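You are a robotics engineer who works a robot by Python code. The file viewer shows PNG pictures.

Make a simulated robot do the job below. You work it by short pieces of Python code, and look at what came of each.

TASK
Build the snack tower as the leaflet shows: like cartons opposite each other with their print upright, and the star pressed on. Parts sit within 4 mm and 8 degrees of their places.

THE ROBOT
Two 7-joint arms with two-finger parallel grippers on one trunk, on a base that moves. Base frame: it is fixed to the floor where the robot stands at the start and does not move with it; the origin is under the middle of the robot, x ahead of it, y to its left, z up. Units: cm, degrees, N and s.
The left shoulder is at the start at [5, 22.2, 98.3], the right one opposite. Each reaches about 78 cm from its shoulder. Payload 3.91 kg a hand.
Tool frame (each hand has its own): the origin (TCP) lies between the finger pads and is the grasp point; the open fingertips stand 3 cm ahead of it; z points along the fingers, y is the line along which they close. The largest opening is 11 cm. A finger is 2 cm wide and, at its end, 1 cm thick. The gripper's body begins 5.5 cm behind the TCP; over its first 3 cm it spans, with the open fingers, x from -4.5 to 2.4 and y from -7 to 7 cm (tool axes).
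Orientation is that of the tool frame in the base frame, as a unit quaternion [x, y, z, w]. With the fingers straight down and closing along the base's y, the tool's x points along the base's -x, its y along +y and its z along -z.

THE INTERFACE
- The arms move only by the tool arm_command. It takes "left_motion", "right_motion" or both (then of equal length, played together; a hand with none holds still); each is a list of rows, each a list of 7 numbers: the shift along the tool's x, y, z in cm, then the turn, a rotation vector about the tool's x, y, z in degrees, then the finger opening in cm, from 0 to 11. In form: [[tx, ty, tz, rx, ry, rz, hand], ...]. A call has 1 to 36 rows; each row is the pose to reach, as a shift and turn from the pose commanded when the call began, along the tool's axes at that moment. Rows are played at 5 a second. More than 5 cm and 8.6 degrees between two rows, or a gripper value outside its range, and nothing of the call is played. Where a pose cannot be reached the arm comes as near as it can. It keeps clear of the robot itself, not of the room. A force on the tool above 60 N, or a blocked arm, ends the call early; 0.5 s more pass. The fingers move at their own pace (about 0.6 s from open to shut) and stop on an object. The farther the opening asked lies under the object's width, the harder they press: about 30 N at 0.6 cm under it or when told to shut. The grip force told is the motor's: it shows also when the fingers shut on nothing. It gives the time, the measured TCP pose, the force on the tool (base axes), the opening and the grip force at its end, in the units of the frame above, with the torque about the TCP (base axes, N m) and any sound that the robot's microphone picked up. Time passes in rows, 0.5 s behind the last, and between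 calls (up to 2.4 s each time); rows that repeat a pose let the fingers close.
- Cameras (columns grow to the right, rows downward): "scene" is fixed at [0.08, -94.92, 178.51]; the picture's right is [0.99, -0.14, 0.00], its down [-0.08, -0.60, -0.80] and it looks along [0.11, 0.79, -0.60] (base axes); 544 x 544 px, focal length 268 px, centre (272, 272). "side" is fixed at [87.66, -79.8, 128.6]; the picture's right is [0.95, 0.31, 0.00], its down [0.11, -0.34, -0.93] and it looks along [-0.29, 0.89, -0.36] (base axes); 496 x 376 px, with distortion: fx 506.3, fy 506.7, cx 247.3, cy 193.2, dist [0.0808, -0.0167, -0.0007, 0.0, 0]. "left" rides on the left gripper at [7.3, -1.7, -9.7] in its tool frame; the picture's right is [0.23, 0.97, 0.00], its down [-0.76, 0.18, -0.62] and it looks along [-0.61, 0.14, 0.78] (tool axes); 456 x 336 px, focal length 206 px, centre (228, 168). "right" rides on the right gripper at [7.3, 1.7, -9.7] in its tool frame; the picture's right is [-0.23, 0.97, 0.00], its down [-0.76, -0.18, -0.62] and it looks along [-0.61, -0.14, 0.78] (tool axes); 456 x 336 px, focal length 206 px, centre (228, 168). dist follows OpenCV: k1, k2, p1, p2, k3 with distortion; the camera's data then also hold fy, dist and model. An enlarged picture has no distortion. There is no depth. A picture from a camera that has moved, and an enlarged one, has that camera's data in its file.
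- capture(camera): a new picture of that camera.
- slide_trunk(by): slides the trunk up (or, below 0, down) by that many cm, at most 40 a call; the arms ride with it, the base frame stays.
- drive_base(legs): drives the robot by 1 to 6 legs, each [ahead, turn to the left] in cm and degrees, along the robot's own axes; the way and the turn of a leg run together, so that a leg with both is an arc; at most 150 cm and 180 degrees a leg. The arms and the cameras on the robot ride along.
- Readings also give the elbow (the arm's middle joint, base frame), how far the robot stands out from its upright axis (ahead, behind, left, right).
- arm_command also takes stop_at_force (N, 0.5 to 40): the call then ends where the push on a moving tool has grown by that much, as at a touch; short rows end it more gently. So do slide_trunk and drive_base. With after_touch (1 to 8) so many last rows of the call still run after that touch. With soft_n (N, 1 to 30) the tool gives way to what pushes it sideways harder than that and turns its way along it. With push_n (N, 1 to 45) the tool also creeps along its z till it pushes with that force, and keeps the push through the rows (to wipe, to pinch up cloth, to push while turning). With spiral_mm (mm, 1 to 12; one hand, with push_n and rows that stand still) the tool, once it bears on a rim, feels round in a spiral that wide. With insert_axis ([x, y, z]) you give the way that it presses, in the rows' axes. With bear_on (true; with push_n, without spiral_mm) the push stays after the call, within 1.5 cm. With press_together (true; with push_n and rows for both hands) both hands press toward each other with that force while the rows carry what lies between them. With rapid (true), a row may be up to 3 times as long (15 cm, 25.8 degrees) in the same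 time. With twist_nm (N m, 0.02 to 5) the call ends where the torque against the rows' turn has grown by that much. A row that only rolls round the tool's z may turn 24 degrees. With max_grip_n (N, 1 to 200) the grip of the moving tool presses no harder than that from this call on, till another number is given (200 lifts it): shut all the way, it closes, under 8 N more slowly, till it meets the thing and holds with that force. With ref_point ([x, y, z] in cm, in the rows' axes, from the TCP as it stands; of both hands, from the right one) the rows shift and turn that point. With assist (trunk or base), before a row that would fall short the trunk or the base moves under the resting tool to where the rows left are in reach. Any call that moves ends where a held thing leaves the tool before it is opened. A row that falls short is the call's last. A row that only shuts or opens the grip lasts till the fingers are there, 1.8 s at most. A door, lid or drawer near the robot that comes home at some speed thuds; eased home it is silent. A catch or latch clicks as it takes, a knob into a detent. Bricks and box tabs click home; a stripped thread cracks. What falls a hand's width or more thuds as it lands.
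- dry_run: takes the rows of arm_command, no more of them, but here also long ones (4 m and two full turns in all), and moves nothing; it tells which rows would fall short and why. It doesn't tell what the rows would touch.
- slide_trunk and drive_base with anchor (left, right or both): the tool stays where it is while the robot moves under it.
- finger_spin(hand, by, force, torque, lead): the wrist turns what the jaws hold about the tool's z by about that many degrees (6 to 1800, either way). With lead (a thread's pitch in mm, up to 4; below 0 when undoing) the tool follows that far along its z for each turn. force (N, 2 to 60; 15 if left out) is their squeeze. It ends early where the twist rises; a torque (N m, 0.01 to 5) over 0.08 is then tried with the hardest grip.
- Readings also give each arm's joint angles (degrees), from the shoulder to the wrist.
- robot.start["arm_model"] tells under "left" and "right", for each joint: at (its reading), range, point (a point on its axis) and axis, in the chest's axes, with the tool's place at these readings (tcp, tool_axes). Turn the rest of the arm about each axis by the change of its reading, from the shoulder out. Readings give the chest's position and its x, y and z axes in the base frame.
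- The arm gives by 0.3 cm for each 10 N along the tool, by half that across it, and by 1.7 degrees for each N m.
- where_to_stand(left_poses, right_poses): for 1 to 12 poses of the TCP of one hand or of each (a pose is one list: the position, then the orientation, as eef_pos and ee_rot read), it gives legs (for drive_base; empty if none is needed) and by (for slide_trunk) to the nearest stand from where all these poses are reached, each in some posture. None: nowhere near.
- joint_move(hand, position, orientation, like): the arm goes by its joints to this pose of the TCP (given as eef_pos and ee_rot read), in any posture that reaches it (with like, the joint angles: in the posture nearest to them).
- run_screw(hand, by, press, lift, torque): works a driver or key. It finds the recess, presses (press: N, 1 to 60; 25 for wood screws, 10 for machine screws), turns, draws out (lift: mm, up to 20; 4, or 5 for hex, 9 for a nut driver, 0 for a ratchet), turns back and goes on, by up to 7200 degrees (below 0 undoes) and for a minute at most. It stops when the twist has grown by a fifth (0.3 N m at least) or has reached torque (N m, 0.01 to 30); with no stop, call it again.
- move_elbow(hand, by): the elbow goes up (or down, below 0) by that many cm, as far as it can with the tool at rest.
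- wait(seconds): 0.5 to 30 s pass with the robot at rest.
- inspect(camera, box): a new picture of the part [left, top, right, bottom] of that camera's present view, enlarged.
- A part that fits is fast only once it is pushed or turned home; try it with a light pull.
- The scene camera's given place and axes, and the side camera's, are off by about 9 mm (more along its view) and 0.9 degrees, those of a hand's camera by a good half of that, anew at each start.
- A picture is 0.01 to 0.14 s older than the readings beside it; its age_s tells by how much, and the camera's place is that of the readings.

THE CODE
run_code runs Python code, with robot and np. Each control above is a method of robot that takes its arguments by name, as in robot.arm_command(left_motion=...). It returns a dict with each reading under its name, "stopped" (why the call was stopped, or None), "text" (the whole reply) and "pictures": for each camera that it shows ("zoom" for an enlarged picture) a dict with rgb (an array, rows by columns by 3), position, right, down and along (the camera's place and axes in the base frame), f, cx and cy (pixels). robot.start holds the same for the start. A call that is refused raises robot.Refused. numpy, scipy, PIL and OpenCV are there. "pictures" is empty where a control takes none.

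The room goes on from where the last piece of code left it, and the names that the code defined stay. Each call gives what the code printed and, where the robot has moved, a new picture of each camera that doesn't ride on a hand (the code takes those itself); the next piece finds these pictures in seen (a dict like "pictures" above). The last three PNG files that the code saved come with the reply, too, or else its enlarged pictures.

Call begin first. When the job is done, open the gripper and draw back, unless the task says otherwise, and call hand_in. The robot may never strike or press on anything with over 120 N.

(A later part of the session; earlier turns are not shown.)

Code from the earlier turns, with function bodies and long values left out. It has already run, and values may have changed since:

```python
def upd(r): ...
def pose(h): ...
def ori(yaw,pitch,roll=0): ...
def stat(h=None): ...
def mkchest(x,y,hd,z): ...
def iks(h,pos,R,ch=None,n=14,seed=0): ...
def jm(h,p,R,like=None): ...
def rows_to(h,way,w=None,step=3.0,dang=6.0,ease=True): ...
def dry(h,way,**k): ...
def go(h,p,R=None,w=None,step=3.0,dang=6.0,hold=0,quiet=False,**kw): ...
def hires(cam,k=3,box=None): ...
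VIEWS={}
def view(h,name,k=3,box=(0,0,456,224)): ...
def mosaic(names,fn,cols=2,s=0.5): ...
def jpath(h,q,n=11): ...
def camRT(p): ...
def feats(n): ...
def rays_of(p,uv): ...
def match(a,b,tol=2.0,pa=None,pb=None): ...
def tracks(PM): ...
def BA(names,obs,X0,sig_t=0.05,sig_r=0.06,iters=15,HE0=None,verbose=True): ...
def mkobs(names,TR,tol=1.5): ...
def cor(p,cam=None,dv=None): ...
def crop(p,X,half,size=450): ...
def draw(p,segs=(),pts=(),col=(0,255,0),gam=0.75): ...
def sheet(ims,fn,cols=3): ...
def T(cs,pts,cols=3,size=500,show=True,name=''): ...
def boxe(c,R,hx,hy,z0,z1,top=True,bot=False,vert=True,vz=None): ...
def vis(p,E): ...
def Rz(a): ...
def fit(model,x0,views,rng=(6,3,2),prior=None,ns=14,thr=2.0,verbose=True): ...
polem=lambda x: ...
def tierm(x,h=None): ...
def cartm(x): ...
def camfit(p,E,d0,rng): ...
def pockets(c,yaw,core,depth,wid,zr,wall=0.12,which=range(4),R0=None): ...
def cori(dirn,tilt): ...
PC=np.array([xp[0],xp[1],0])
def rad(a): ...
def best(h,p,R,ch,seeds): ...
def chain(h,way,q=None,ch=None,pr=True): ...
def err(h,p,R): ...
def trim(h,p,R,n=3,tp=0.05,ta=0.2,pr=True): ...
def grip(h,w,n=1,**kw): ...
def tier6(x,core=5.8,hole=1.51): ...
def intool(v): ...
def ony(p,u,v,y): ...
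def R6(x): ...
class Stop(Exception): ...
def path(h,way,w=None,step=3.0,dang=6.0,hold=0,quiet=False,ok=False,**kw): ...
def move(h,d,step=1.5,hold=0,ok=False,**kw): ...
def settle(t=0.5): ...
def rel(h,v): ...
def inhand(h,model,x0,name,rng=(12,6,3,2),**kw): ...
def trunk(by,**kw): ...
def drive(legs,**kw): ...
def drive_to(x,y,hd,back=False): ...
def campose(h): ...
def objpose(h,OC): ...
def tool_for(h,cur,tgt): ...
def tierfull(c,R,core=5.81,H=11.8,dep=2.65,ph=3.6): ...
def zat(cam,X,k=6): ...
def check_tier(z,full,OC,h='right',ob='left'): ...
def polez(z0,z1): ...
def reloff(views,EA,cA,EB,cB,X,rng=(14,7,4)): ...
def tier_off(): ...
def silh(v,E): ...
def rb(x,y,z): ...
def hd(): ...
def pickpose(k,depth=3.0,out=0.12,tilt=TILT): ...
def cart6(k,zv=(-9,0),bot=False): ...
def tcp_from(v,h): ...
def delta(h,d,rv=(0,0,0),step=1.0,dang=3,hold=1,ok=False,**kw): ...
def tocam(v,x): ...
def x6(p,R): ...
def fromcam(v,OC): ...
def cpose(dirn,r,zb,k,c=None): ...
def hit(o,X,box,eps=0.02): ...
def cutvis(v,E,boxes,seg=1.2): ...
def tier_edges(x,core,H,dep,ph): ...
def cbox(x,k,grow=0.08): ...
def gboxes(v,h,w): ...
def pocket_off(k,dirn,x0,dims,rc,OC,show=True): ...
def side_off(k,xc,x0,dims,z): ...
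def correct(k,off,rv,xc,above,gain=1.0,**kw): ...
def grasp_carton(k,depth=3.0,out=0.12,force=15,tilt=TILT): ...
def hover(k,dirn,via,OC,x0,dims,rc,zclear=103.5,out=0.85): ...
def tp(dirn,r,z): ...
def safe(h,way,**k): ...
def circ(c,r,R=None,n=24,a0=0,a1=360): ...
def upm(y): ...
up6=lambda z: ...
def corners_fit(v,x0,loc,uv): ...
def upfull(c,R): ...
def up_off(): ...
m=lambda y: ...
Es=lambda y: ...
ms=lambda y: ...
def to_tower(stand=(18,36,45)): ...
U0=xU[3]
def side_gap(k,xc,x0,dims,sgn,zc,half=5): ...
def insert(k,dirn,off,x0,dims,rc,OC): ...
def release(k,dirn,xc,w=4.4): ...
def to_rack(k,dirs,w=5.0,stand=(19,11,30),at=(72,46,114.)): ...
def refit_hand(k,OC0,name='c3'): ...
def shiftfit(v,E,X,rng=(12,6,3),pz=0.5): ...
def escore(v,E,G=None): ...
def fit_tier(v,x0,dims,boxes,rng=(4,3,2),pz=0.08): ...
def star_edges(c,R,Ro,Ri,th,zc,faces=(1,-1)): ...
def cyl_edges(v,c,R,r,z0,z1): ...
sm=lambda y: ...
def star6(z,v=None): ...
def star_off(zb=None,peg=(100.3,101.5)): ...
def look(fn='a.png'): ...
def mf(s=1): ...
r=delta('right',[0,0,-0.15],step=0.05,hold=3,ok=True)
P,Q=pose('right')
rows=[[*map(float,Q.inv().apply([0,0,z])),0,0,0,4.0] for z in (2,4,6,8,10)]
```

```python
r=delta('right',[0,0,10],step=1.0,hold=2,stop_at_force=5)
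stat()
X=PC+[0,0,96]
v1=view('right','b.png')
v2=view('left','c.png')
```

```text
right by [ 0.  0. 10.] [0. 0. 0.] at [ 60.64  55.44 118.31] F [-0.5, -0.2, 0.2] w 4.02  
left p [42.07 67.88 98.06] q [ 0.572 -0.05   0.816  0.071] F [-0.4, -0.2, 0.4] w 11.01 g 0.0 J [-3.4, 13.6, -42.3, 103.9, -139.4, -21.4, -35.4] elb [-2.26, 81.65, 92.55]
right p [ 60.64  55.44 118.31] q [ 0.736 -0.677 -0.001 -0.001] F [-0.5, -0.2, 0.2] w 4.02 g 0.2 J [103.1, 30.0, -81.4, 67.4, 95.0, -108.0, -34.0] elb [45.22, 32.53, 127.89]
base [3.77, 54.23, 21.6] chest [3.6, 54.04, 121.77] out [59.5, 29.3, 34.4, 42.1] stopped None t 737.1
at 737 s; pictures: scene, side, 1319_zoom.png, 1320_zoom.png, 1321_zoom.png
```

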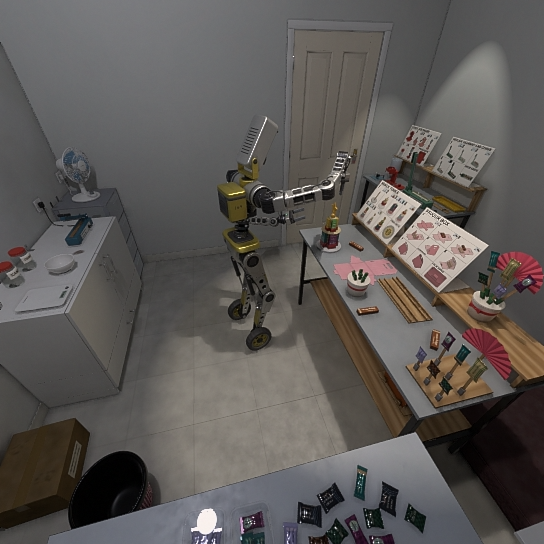

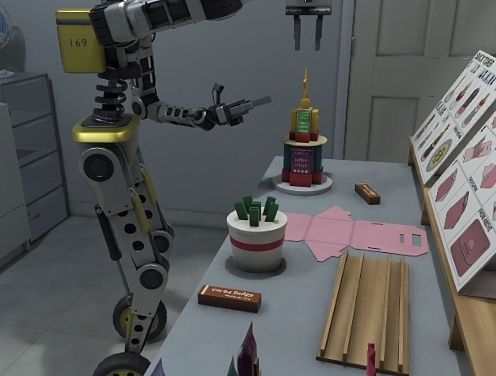

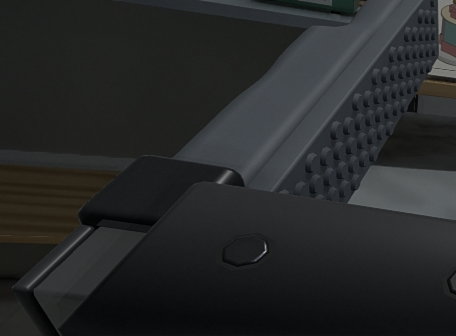

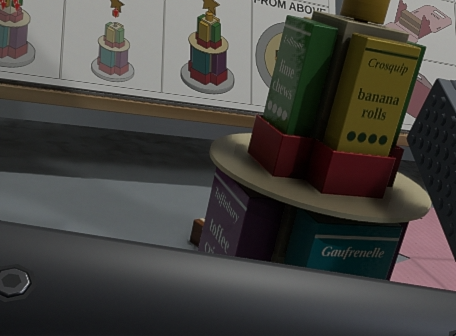

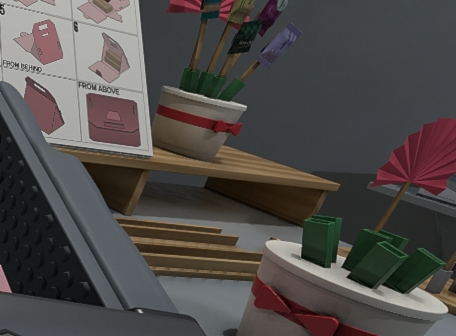

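```python
from PIL import Image
Image.fromarray((255*(v1['rgb']/255.)**0.6).astype(np.uint8)).save('a.png')
Image.fromarray((255*(v2['rgb']/255.)**0.6).astype(np.uint8)).save('b.png')
X=PC+[0,0,94]
s1=crop(zat('side',X,3),X,19,900)
Image.fromarray((255*(s1['rgb']/255.)**0.6).astype(np.uint8)).save('c.png')
print(list(VIEWS.keys()))
```

```text
['r0', 'l0', 'r1', 'r2', 'r3', 'r4', 'r5', 'r6', 'r7', 'l1', 'l2', 'l3', 'l4', 'l5', 'l6', 'l7', 'l8', 'p1', 'p2', 'p3', 'p4', 't1', 't2', 't3', 't4', 't5', 't6', 't7', 't8', 't9', 'o1', 't10', 't11', 's1', 's2', 's3', 'c1', 'c2', 'c3', 'u1', 'u2', 'u3', 's4', 's5', 'z1', 'z2', 'z3', 'b.png', 'c.png']
at 737 s; pictures: a.png, b.png, c.png
```

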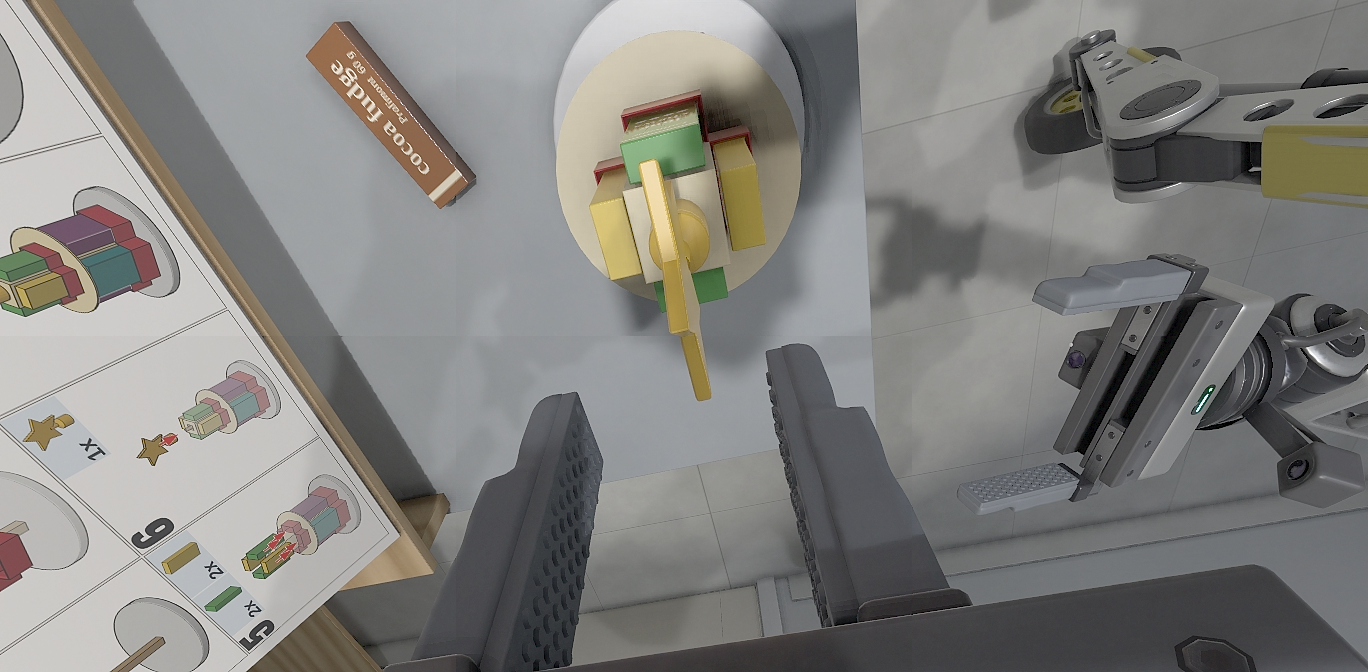

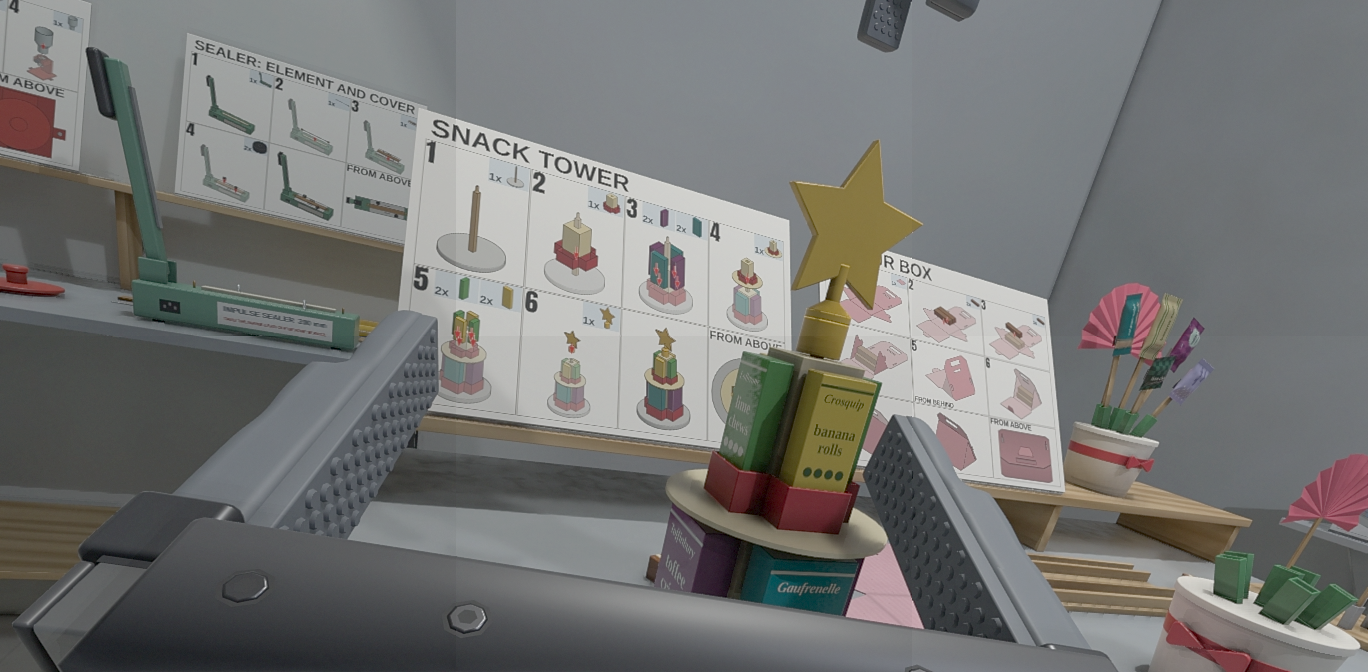

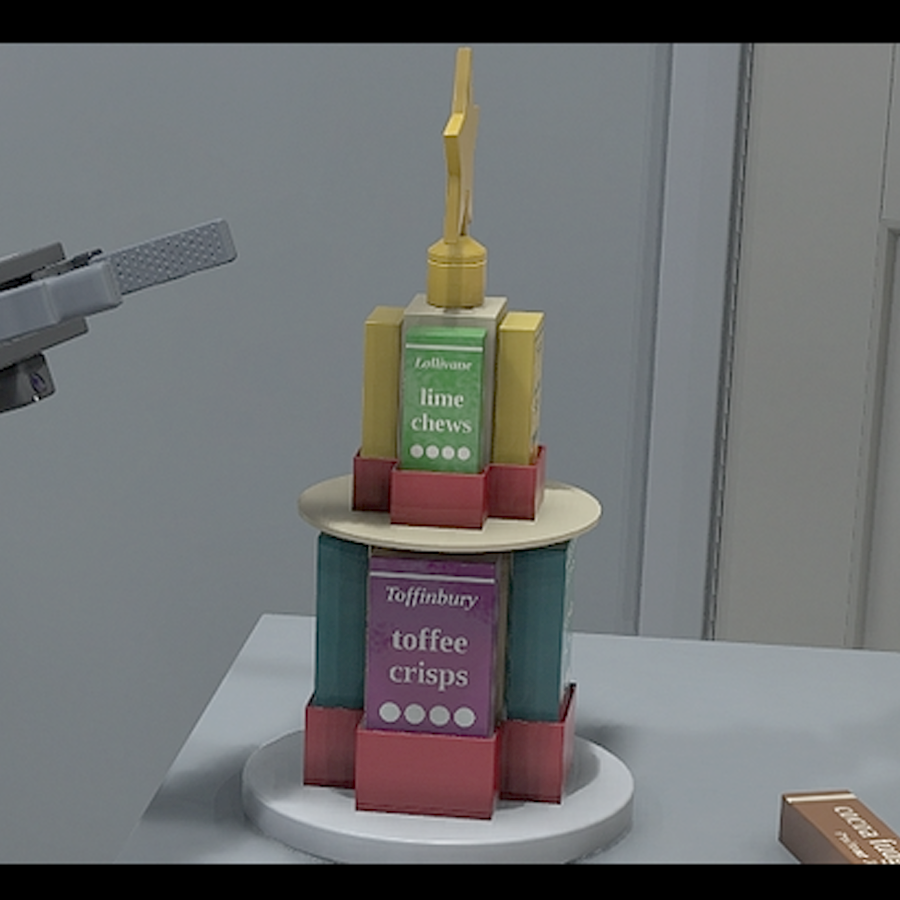

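```python
a=robot.inspect(camera='left',box=[200,100,276,156])['pictures']['zoom']['rgb']
b=robot.inspect(camera='right',box=[0,50,76,106])['pictures']['zoom']['rgb']
c=robot.inspect(camera='side',box=[415,110,496,171])['pictures']['zoom']['rgb']
def G(x,s=2): 
    im=Image.fromarray((255*(x/255.)**0.6).astype(np.uint8)); return im.resize((im.width*s,im.height*s),Image.LANCZOS)
G(a).save('a.png'); G(b).rotate(90,expand=True).save('b.png'); G(c).save('c.png')
```

```text
at 737 s; pictures: a.png, b.png, c.png
```

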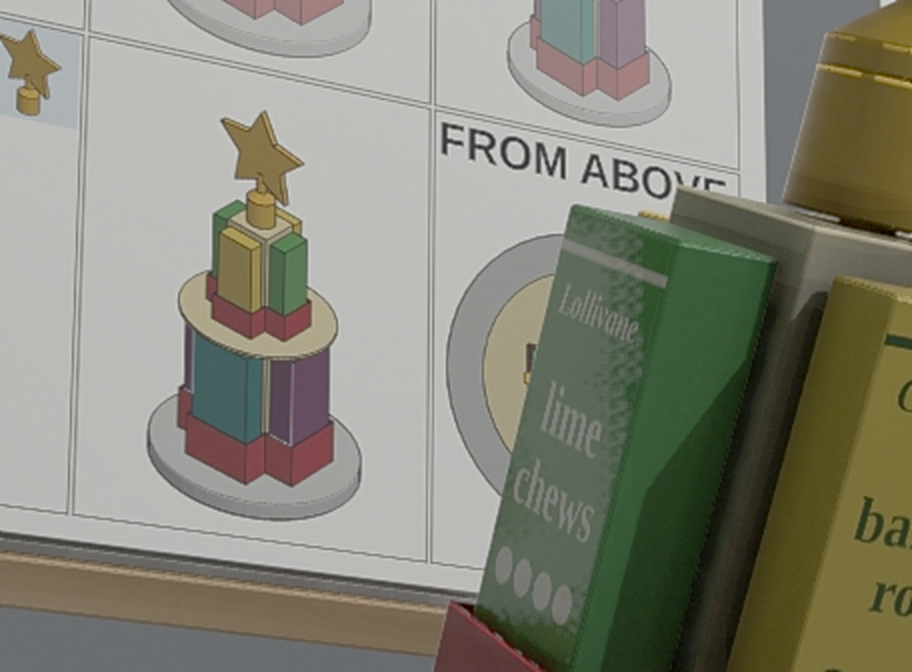

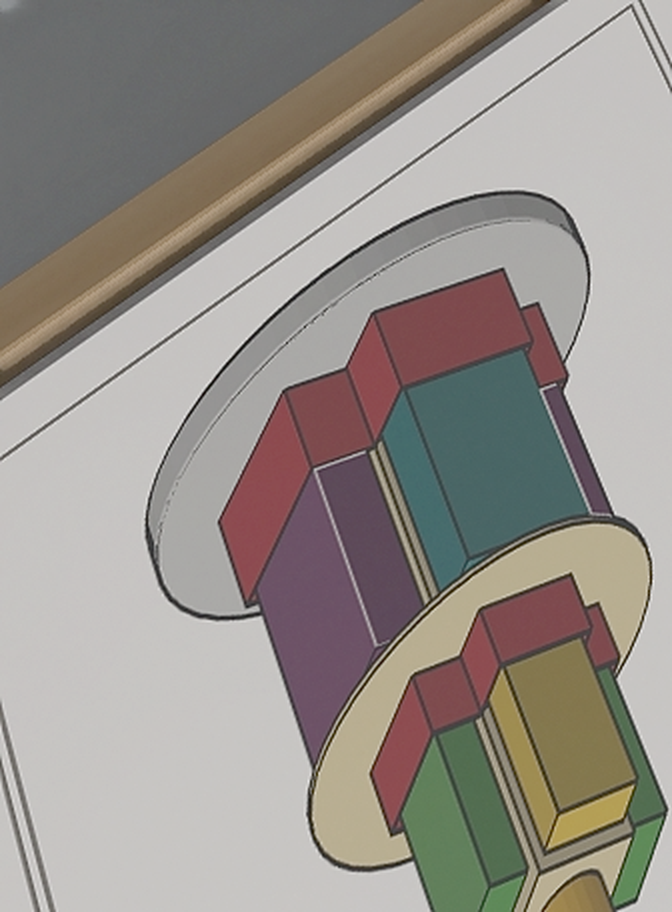

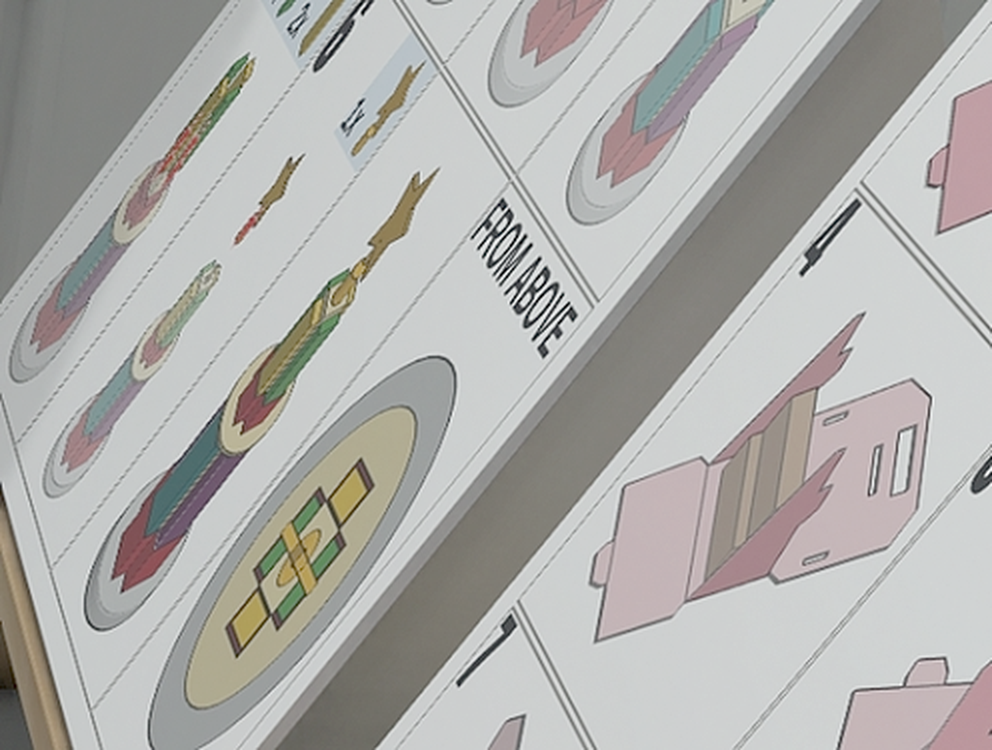

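```python
print(dry('left',[([36,72,99],ori(-10,-15)),([36,86,104],ori(-8,2)),([34,96,110],ori(5,25))]))
P,Q=pose('right')
for way in ([([50,45,118.5],Q),([42,32,117],Q)],[([50,45,118.5],Q),([42,30,116],cori(270+U0,0))]):
    print(dry('right',way))
```

```text
every row is in reach
every row is in reach
every row is in reach
at 737 s; pictures: scene, side
```

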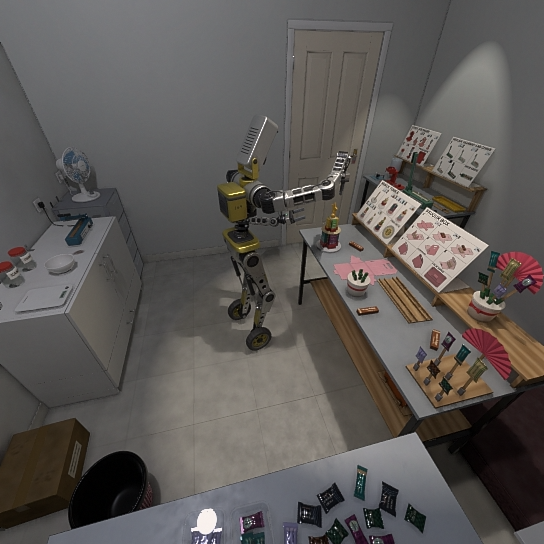

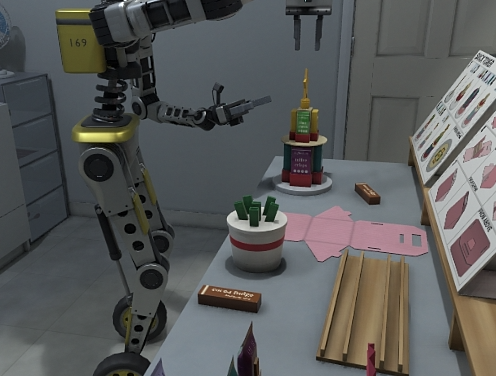

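```python
safe('left',[([42,86,104],ori(-8,2)),([36,98,112],ori(5,30))])
P,Q=pose('right')
safe('right',[([52,45,118.5],Q),([44,32,117],Q)])
grip('right',8,3)
r=upd(robot.wait(seconds=3)); print([l for l in r['text'].split('\n') if 'heard' in l]); stat()
X=PC+[0,0,94]
s2=crop(zat('side',X,3),X,19,800); s3=crop(zat('scene',X,6),X,19,800)
sheet([draw(s2,[],gam=0.6),draw(s3,[],gam=0.6)],'a.png',2)
st=robot.start['pictures']
sheet([Image.fromarray(st['side']['rgb']).resize((992,752)),Image.fromarray(robot.capture(camera='side')['pictures']['side']['rgb']).resize((992,752))],'b.png',2)
```

```text
left at [ 35.95  98.03 111.99] err [-0.05  0.03 -0.01] [ 0.07 -0.21 -0.06] F [-0.6, -0.4, 0.9] w 11.01 g 0.0 J [16.0, 34.0, 12.4, 130.8, -133.0, 84.3, 3.9]  
right at [ 43.85  32.08 116.84] err [-0.15  0.08 -0.16] [ 0.17 -0.16 -0.  ] F [0.3, -0.2, -0.5] w 4.02 g 0.1 J [113.2, 85.8, -82.8, 124.3, 109.7, -113.3, -30.3]  
right grip w 8.03 g 0.1 F [-0.6, -0.1, 0.2] p [43.87, 32.11, 116.84] None
[]
left p [ 35.95  98.03 111.99] q [ 0.864  0.036  0.501 -0.022] F [0.0, -0.1, -0.5] w 11.01 g 0.1 J [15.6, 33.8, 12.5, 130.8, -133.1, 84.0, 3.6] elb [1.69, 95.2, 99.0]
right p [ 43.88  32.12 116.84] q [ 0.736 -0.677 -0.002 -0.002] F [0.7, 0.0, 0.1] w 8.03 g 0.0 J [113.2, 85.7, -82.8, 124.2, 109.7, -113.3, -30.3] elb [30.6, 9.24, 123.9]
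base [3.77, 54.22, 21.6] chest [3.44, 54.1, 121.96] out [51.2, 29.3, 45.9, 58.0] stopped None t 747.0
Traceback (most recent call last):
  File "code128", line 10, in <module>
    sheet([Image.fromarray(st['side']['rgb']).resize((992,752)),Image.fromarray(robot.capture(camera='side')['pictures']['side']['rgb']).resize((992,752))],'b.png',2)
    ~~~~~^^^^^^^^^^^^^^^^^^^^^^^^^^^^^^^^^^^^^^^^^^^^^^^^^^^^^^^^^^^^^^^^^^^^^^^^^^^^^^^^^^^^^^^^^^^^^^^^^^^^^^^^^^^^^^^^^^^^^^^^^^^^^^^^^^^^^^^^^^^^^^^^^^^^^^^^^^^^^
  File "code21", line 23, in sheet
    ims=[i if isinstance(i,np.ndarray) else draw(i) for i in ims]
                                            ~~~~^^^
  File "code21", line 14, in draw
    im=(255*(np.asarray(p['rgb'])/255.)**gam).astype(np.uint8).copy()
                        ~^^^^^^^
TypeError: 'Image' object is not subscriptable
at 747 s; pictures: scene, side, a.png
```

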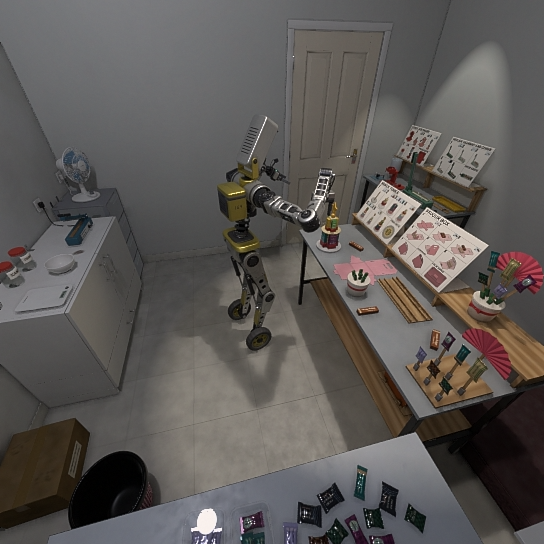

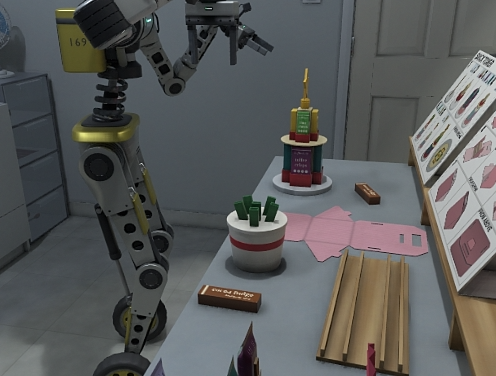

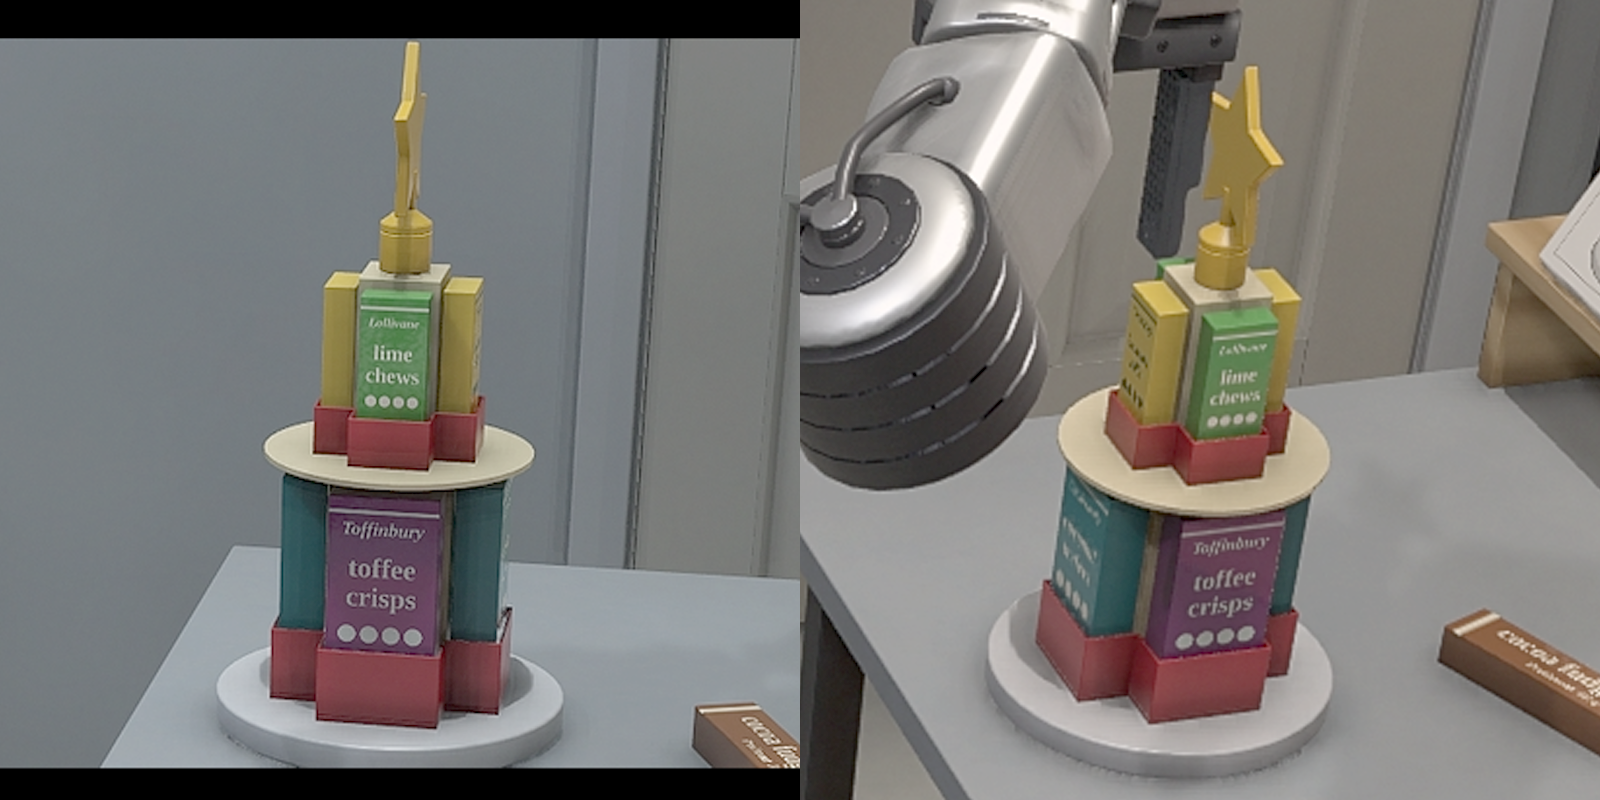

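```python
st=robot.start['pictures']
up=lambda x,s: np.array(Image.fromarray(x).resize(s,Image.LANCZOS))
sheet([up(st['side']['rgb'],(992,752)),up(robot.capture(camera='side')['pictures']['side']['rgb'],(992,752))],'a.png',2)
sc=robot.capture(camera='scene')['pictures']['scene']['rgb']
sheet([up(st['scene']['rgb'][110:450,280:544].copy(),(792,1020)),up(sc[110:450,280:544].copy(),(792,1020))],'b.png',2)
```

```text
at 747 s; pictures: a.png, b.png
```

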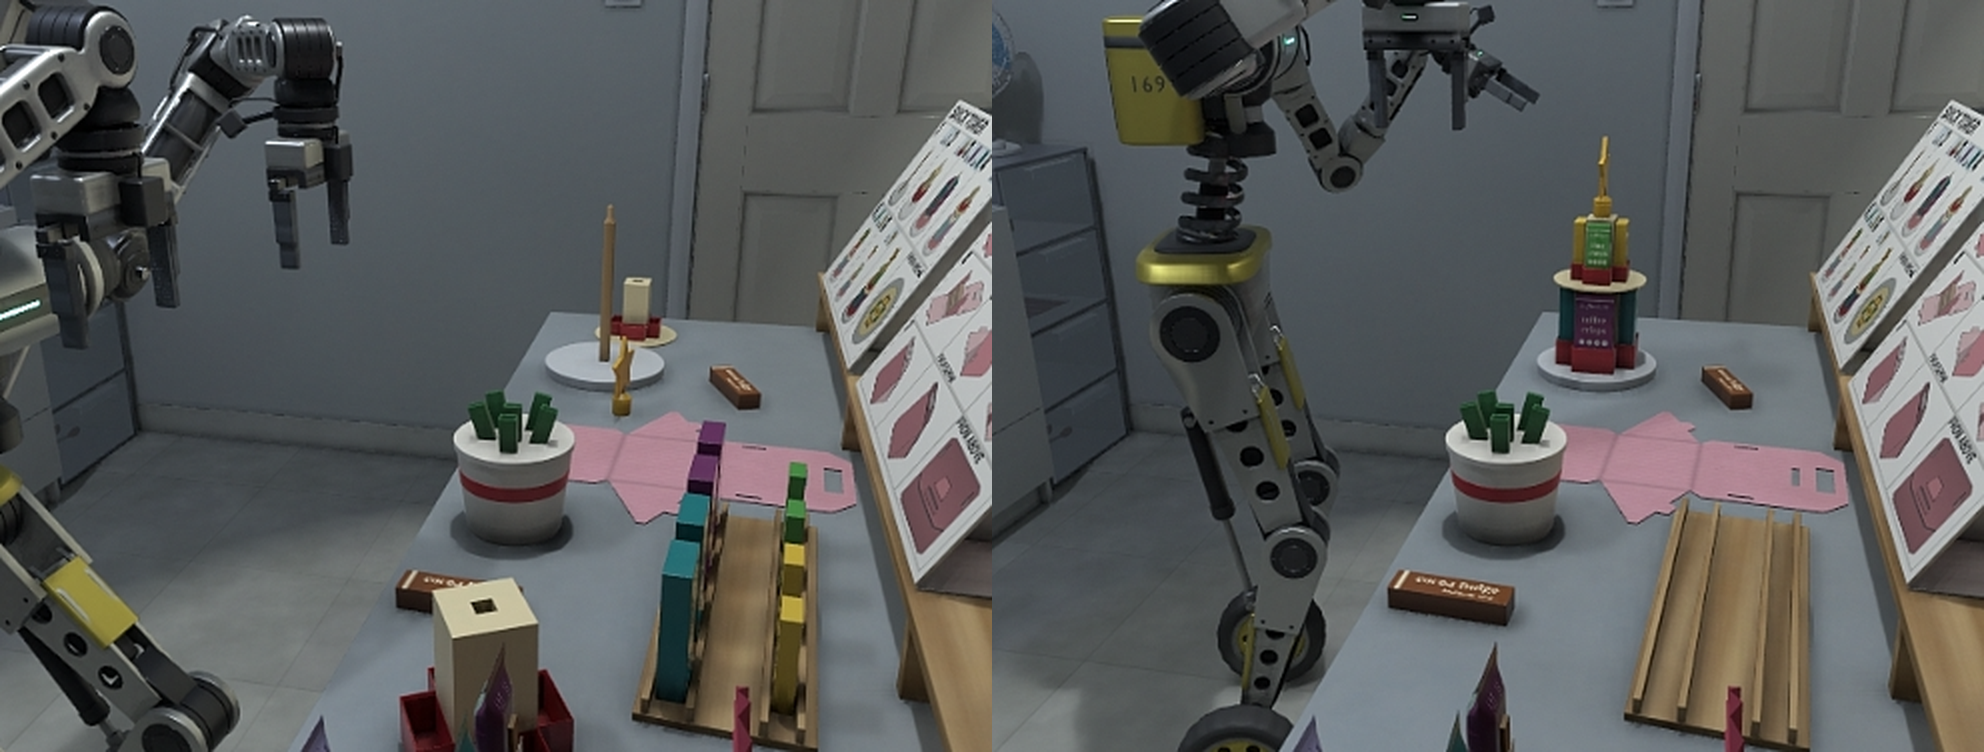

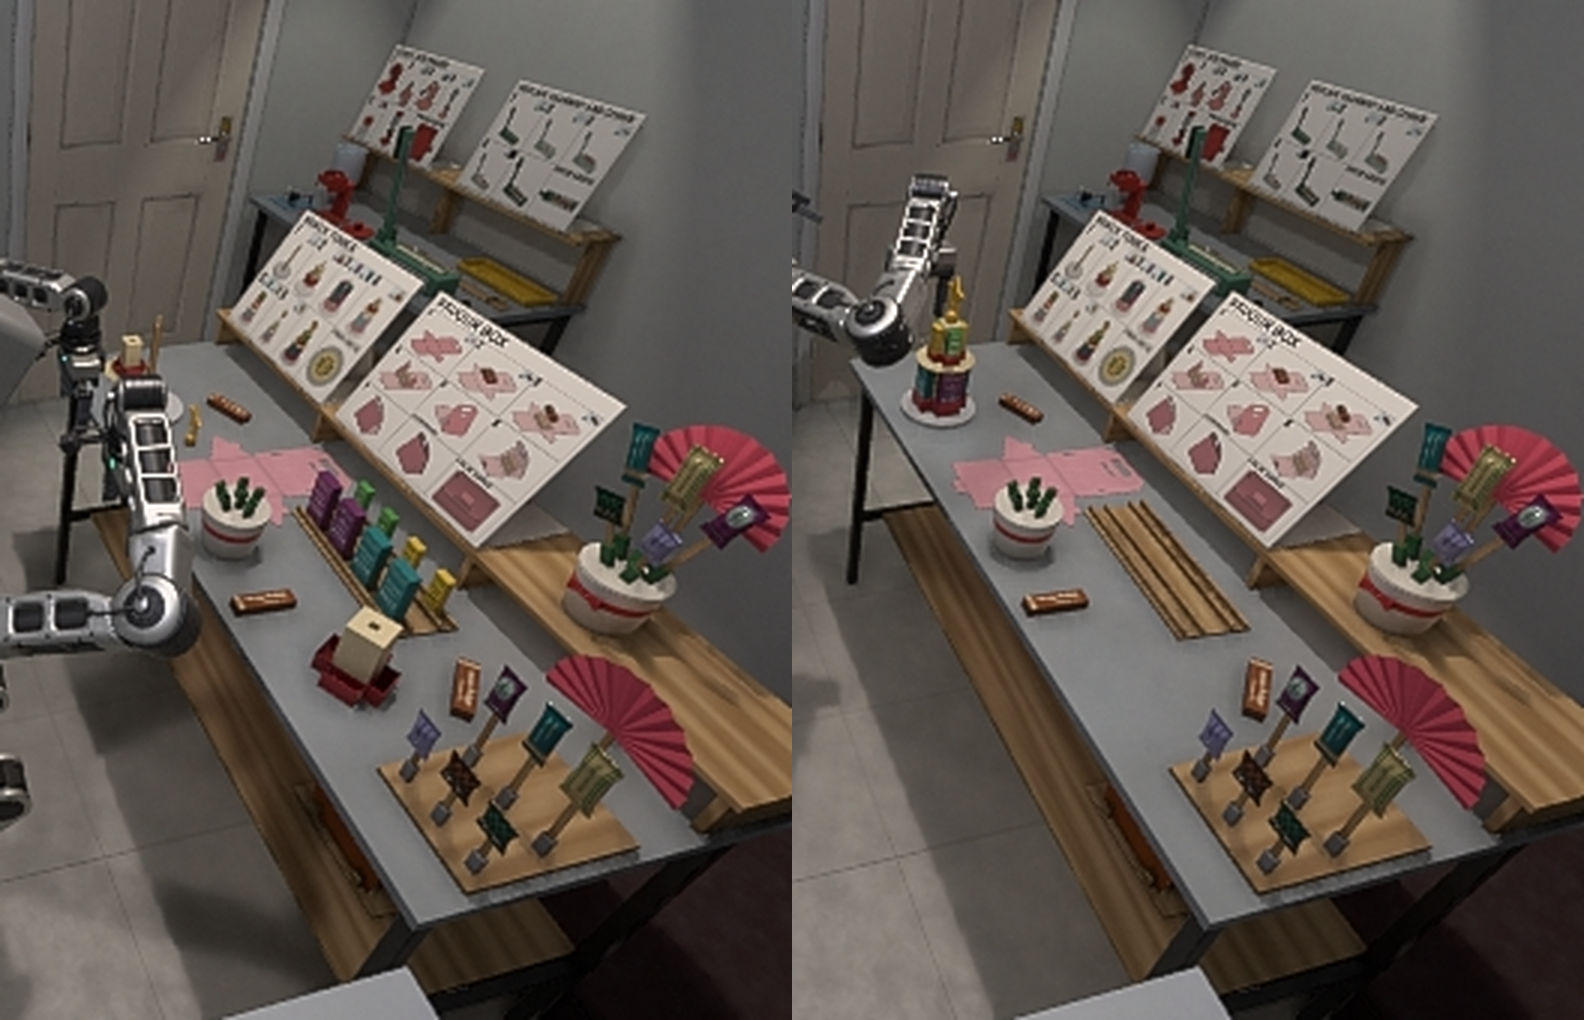

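Request:
hand_in()

```text
Handed in.
```

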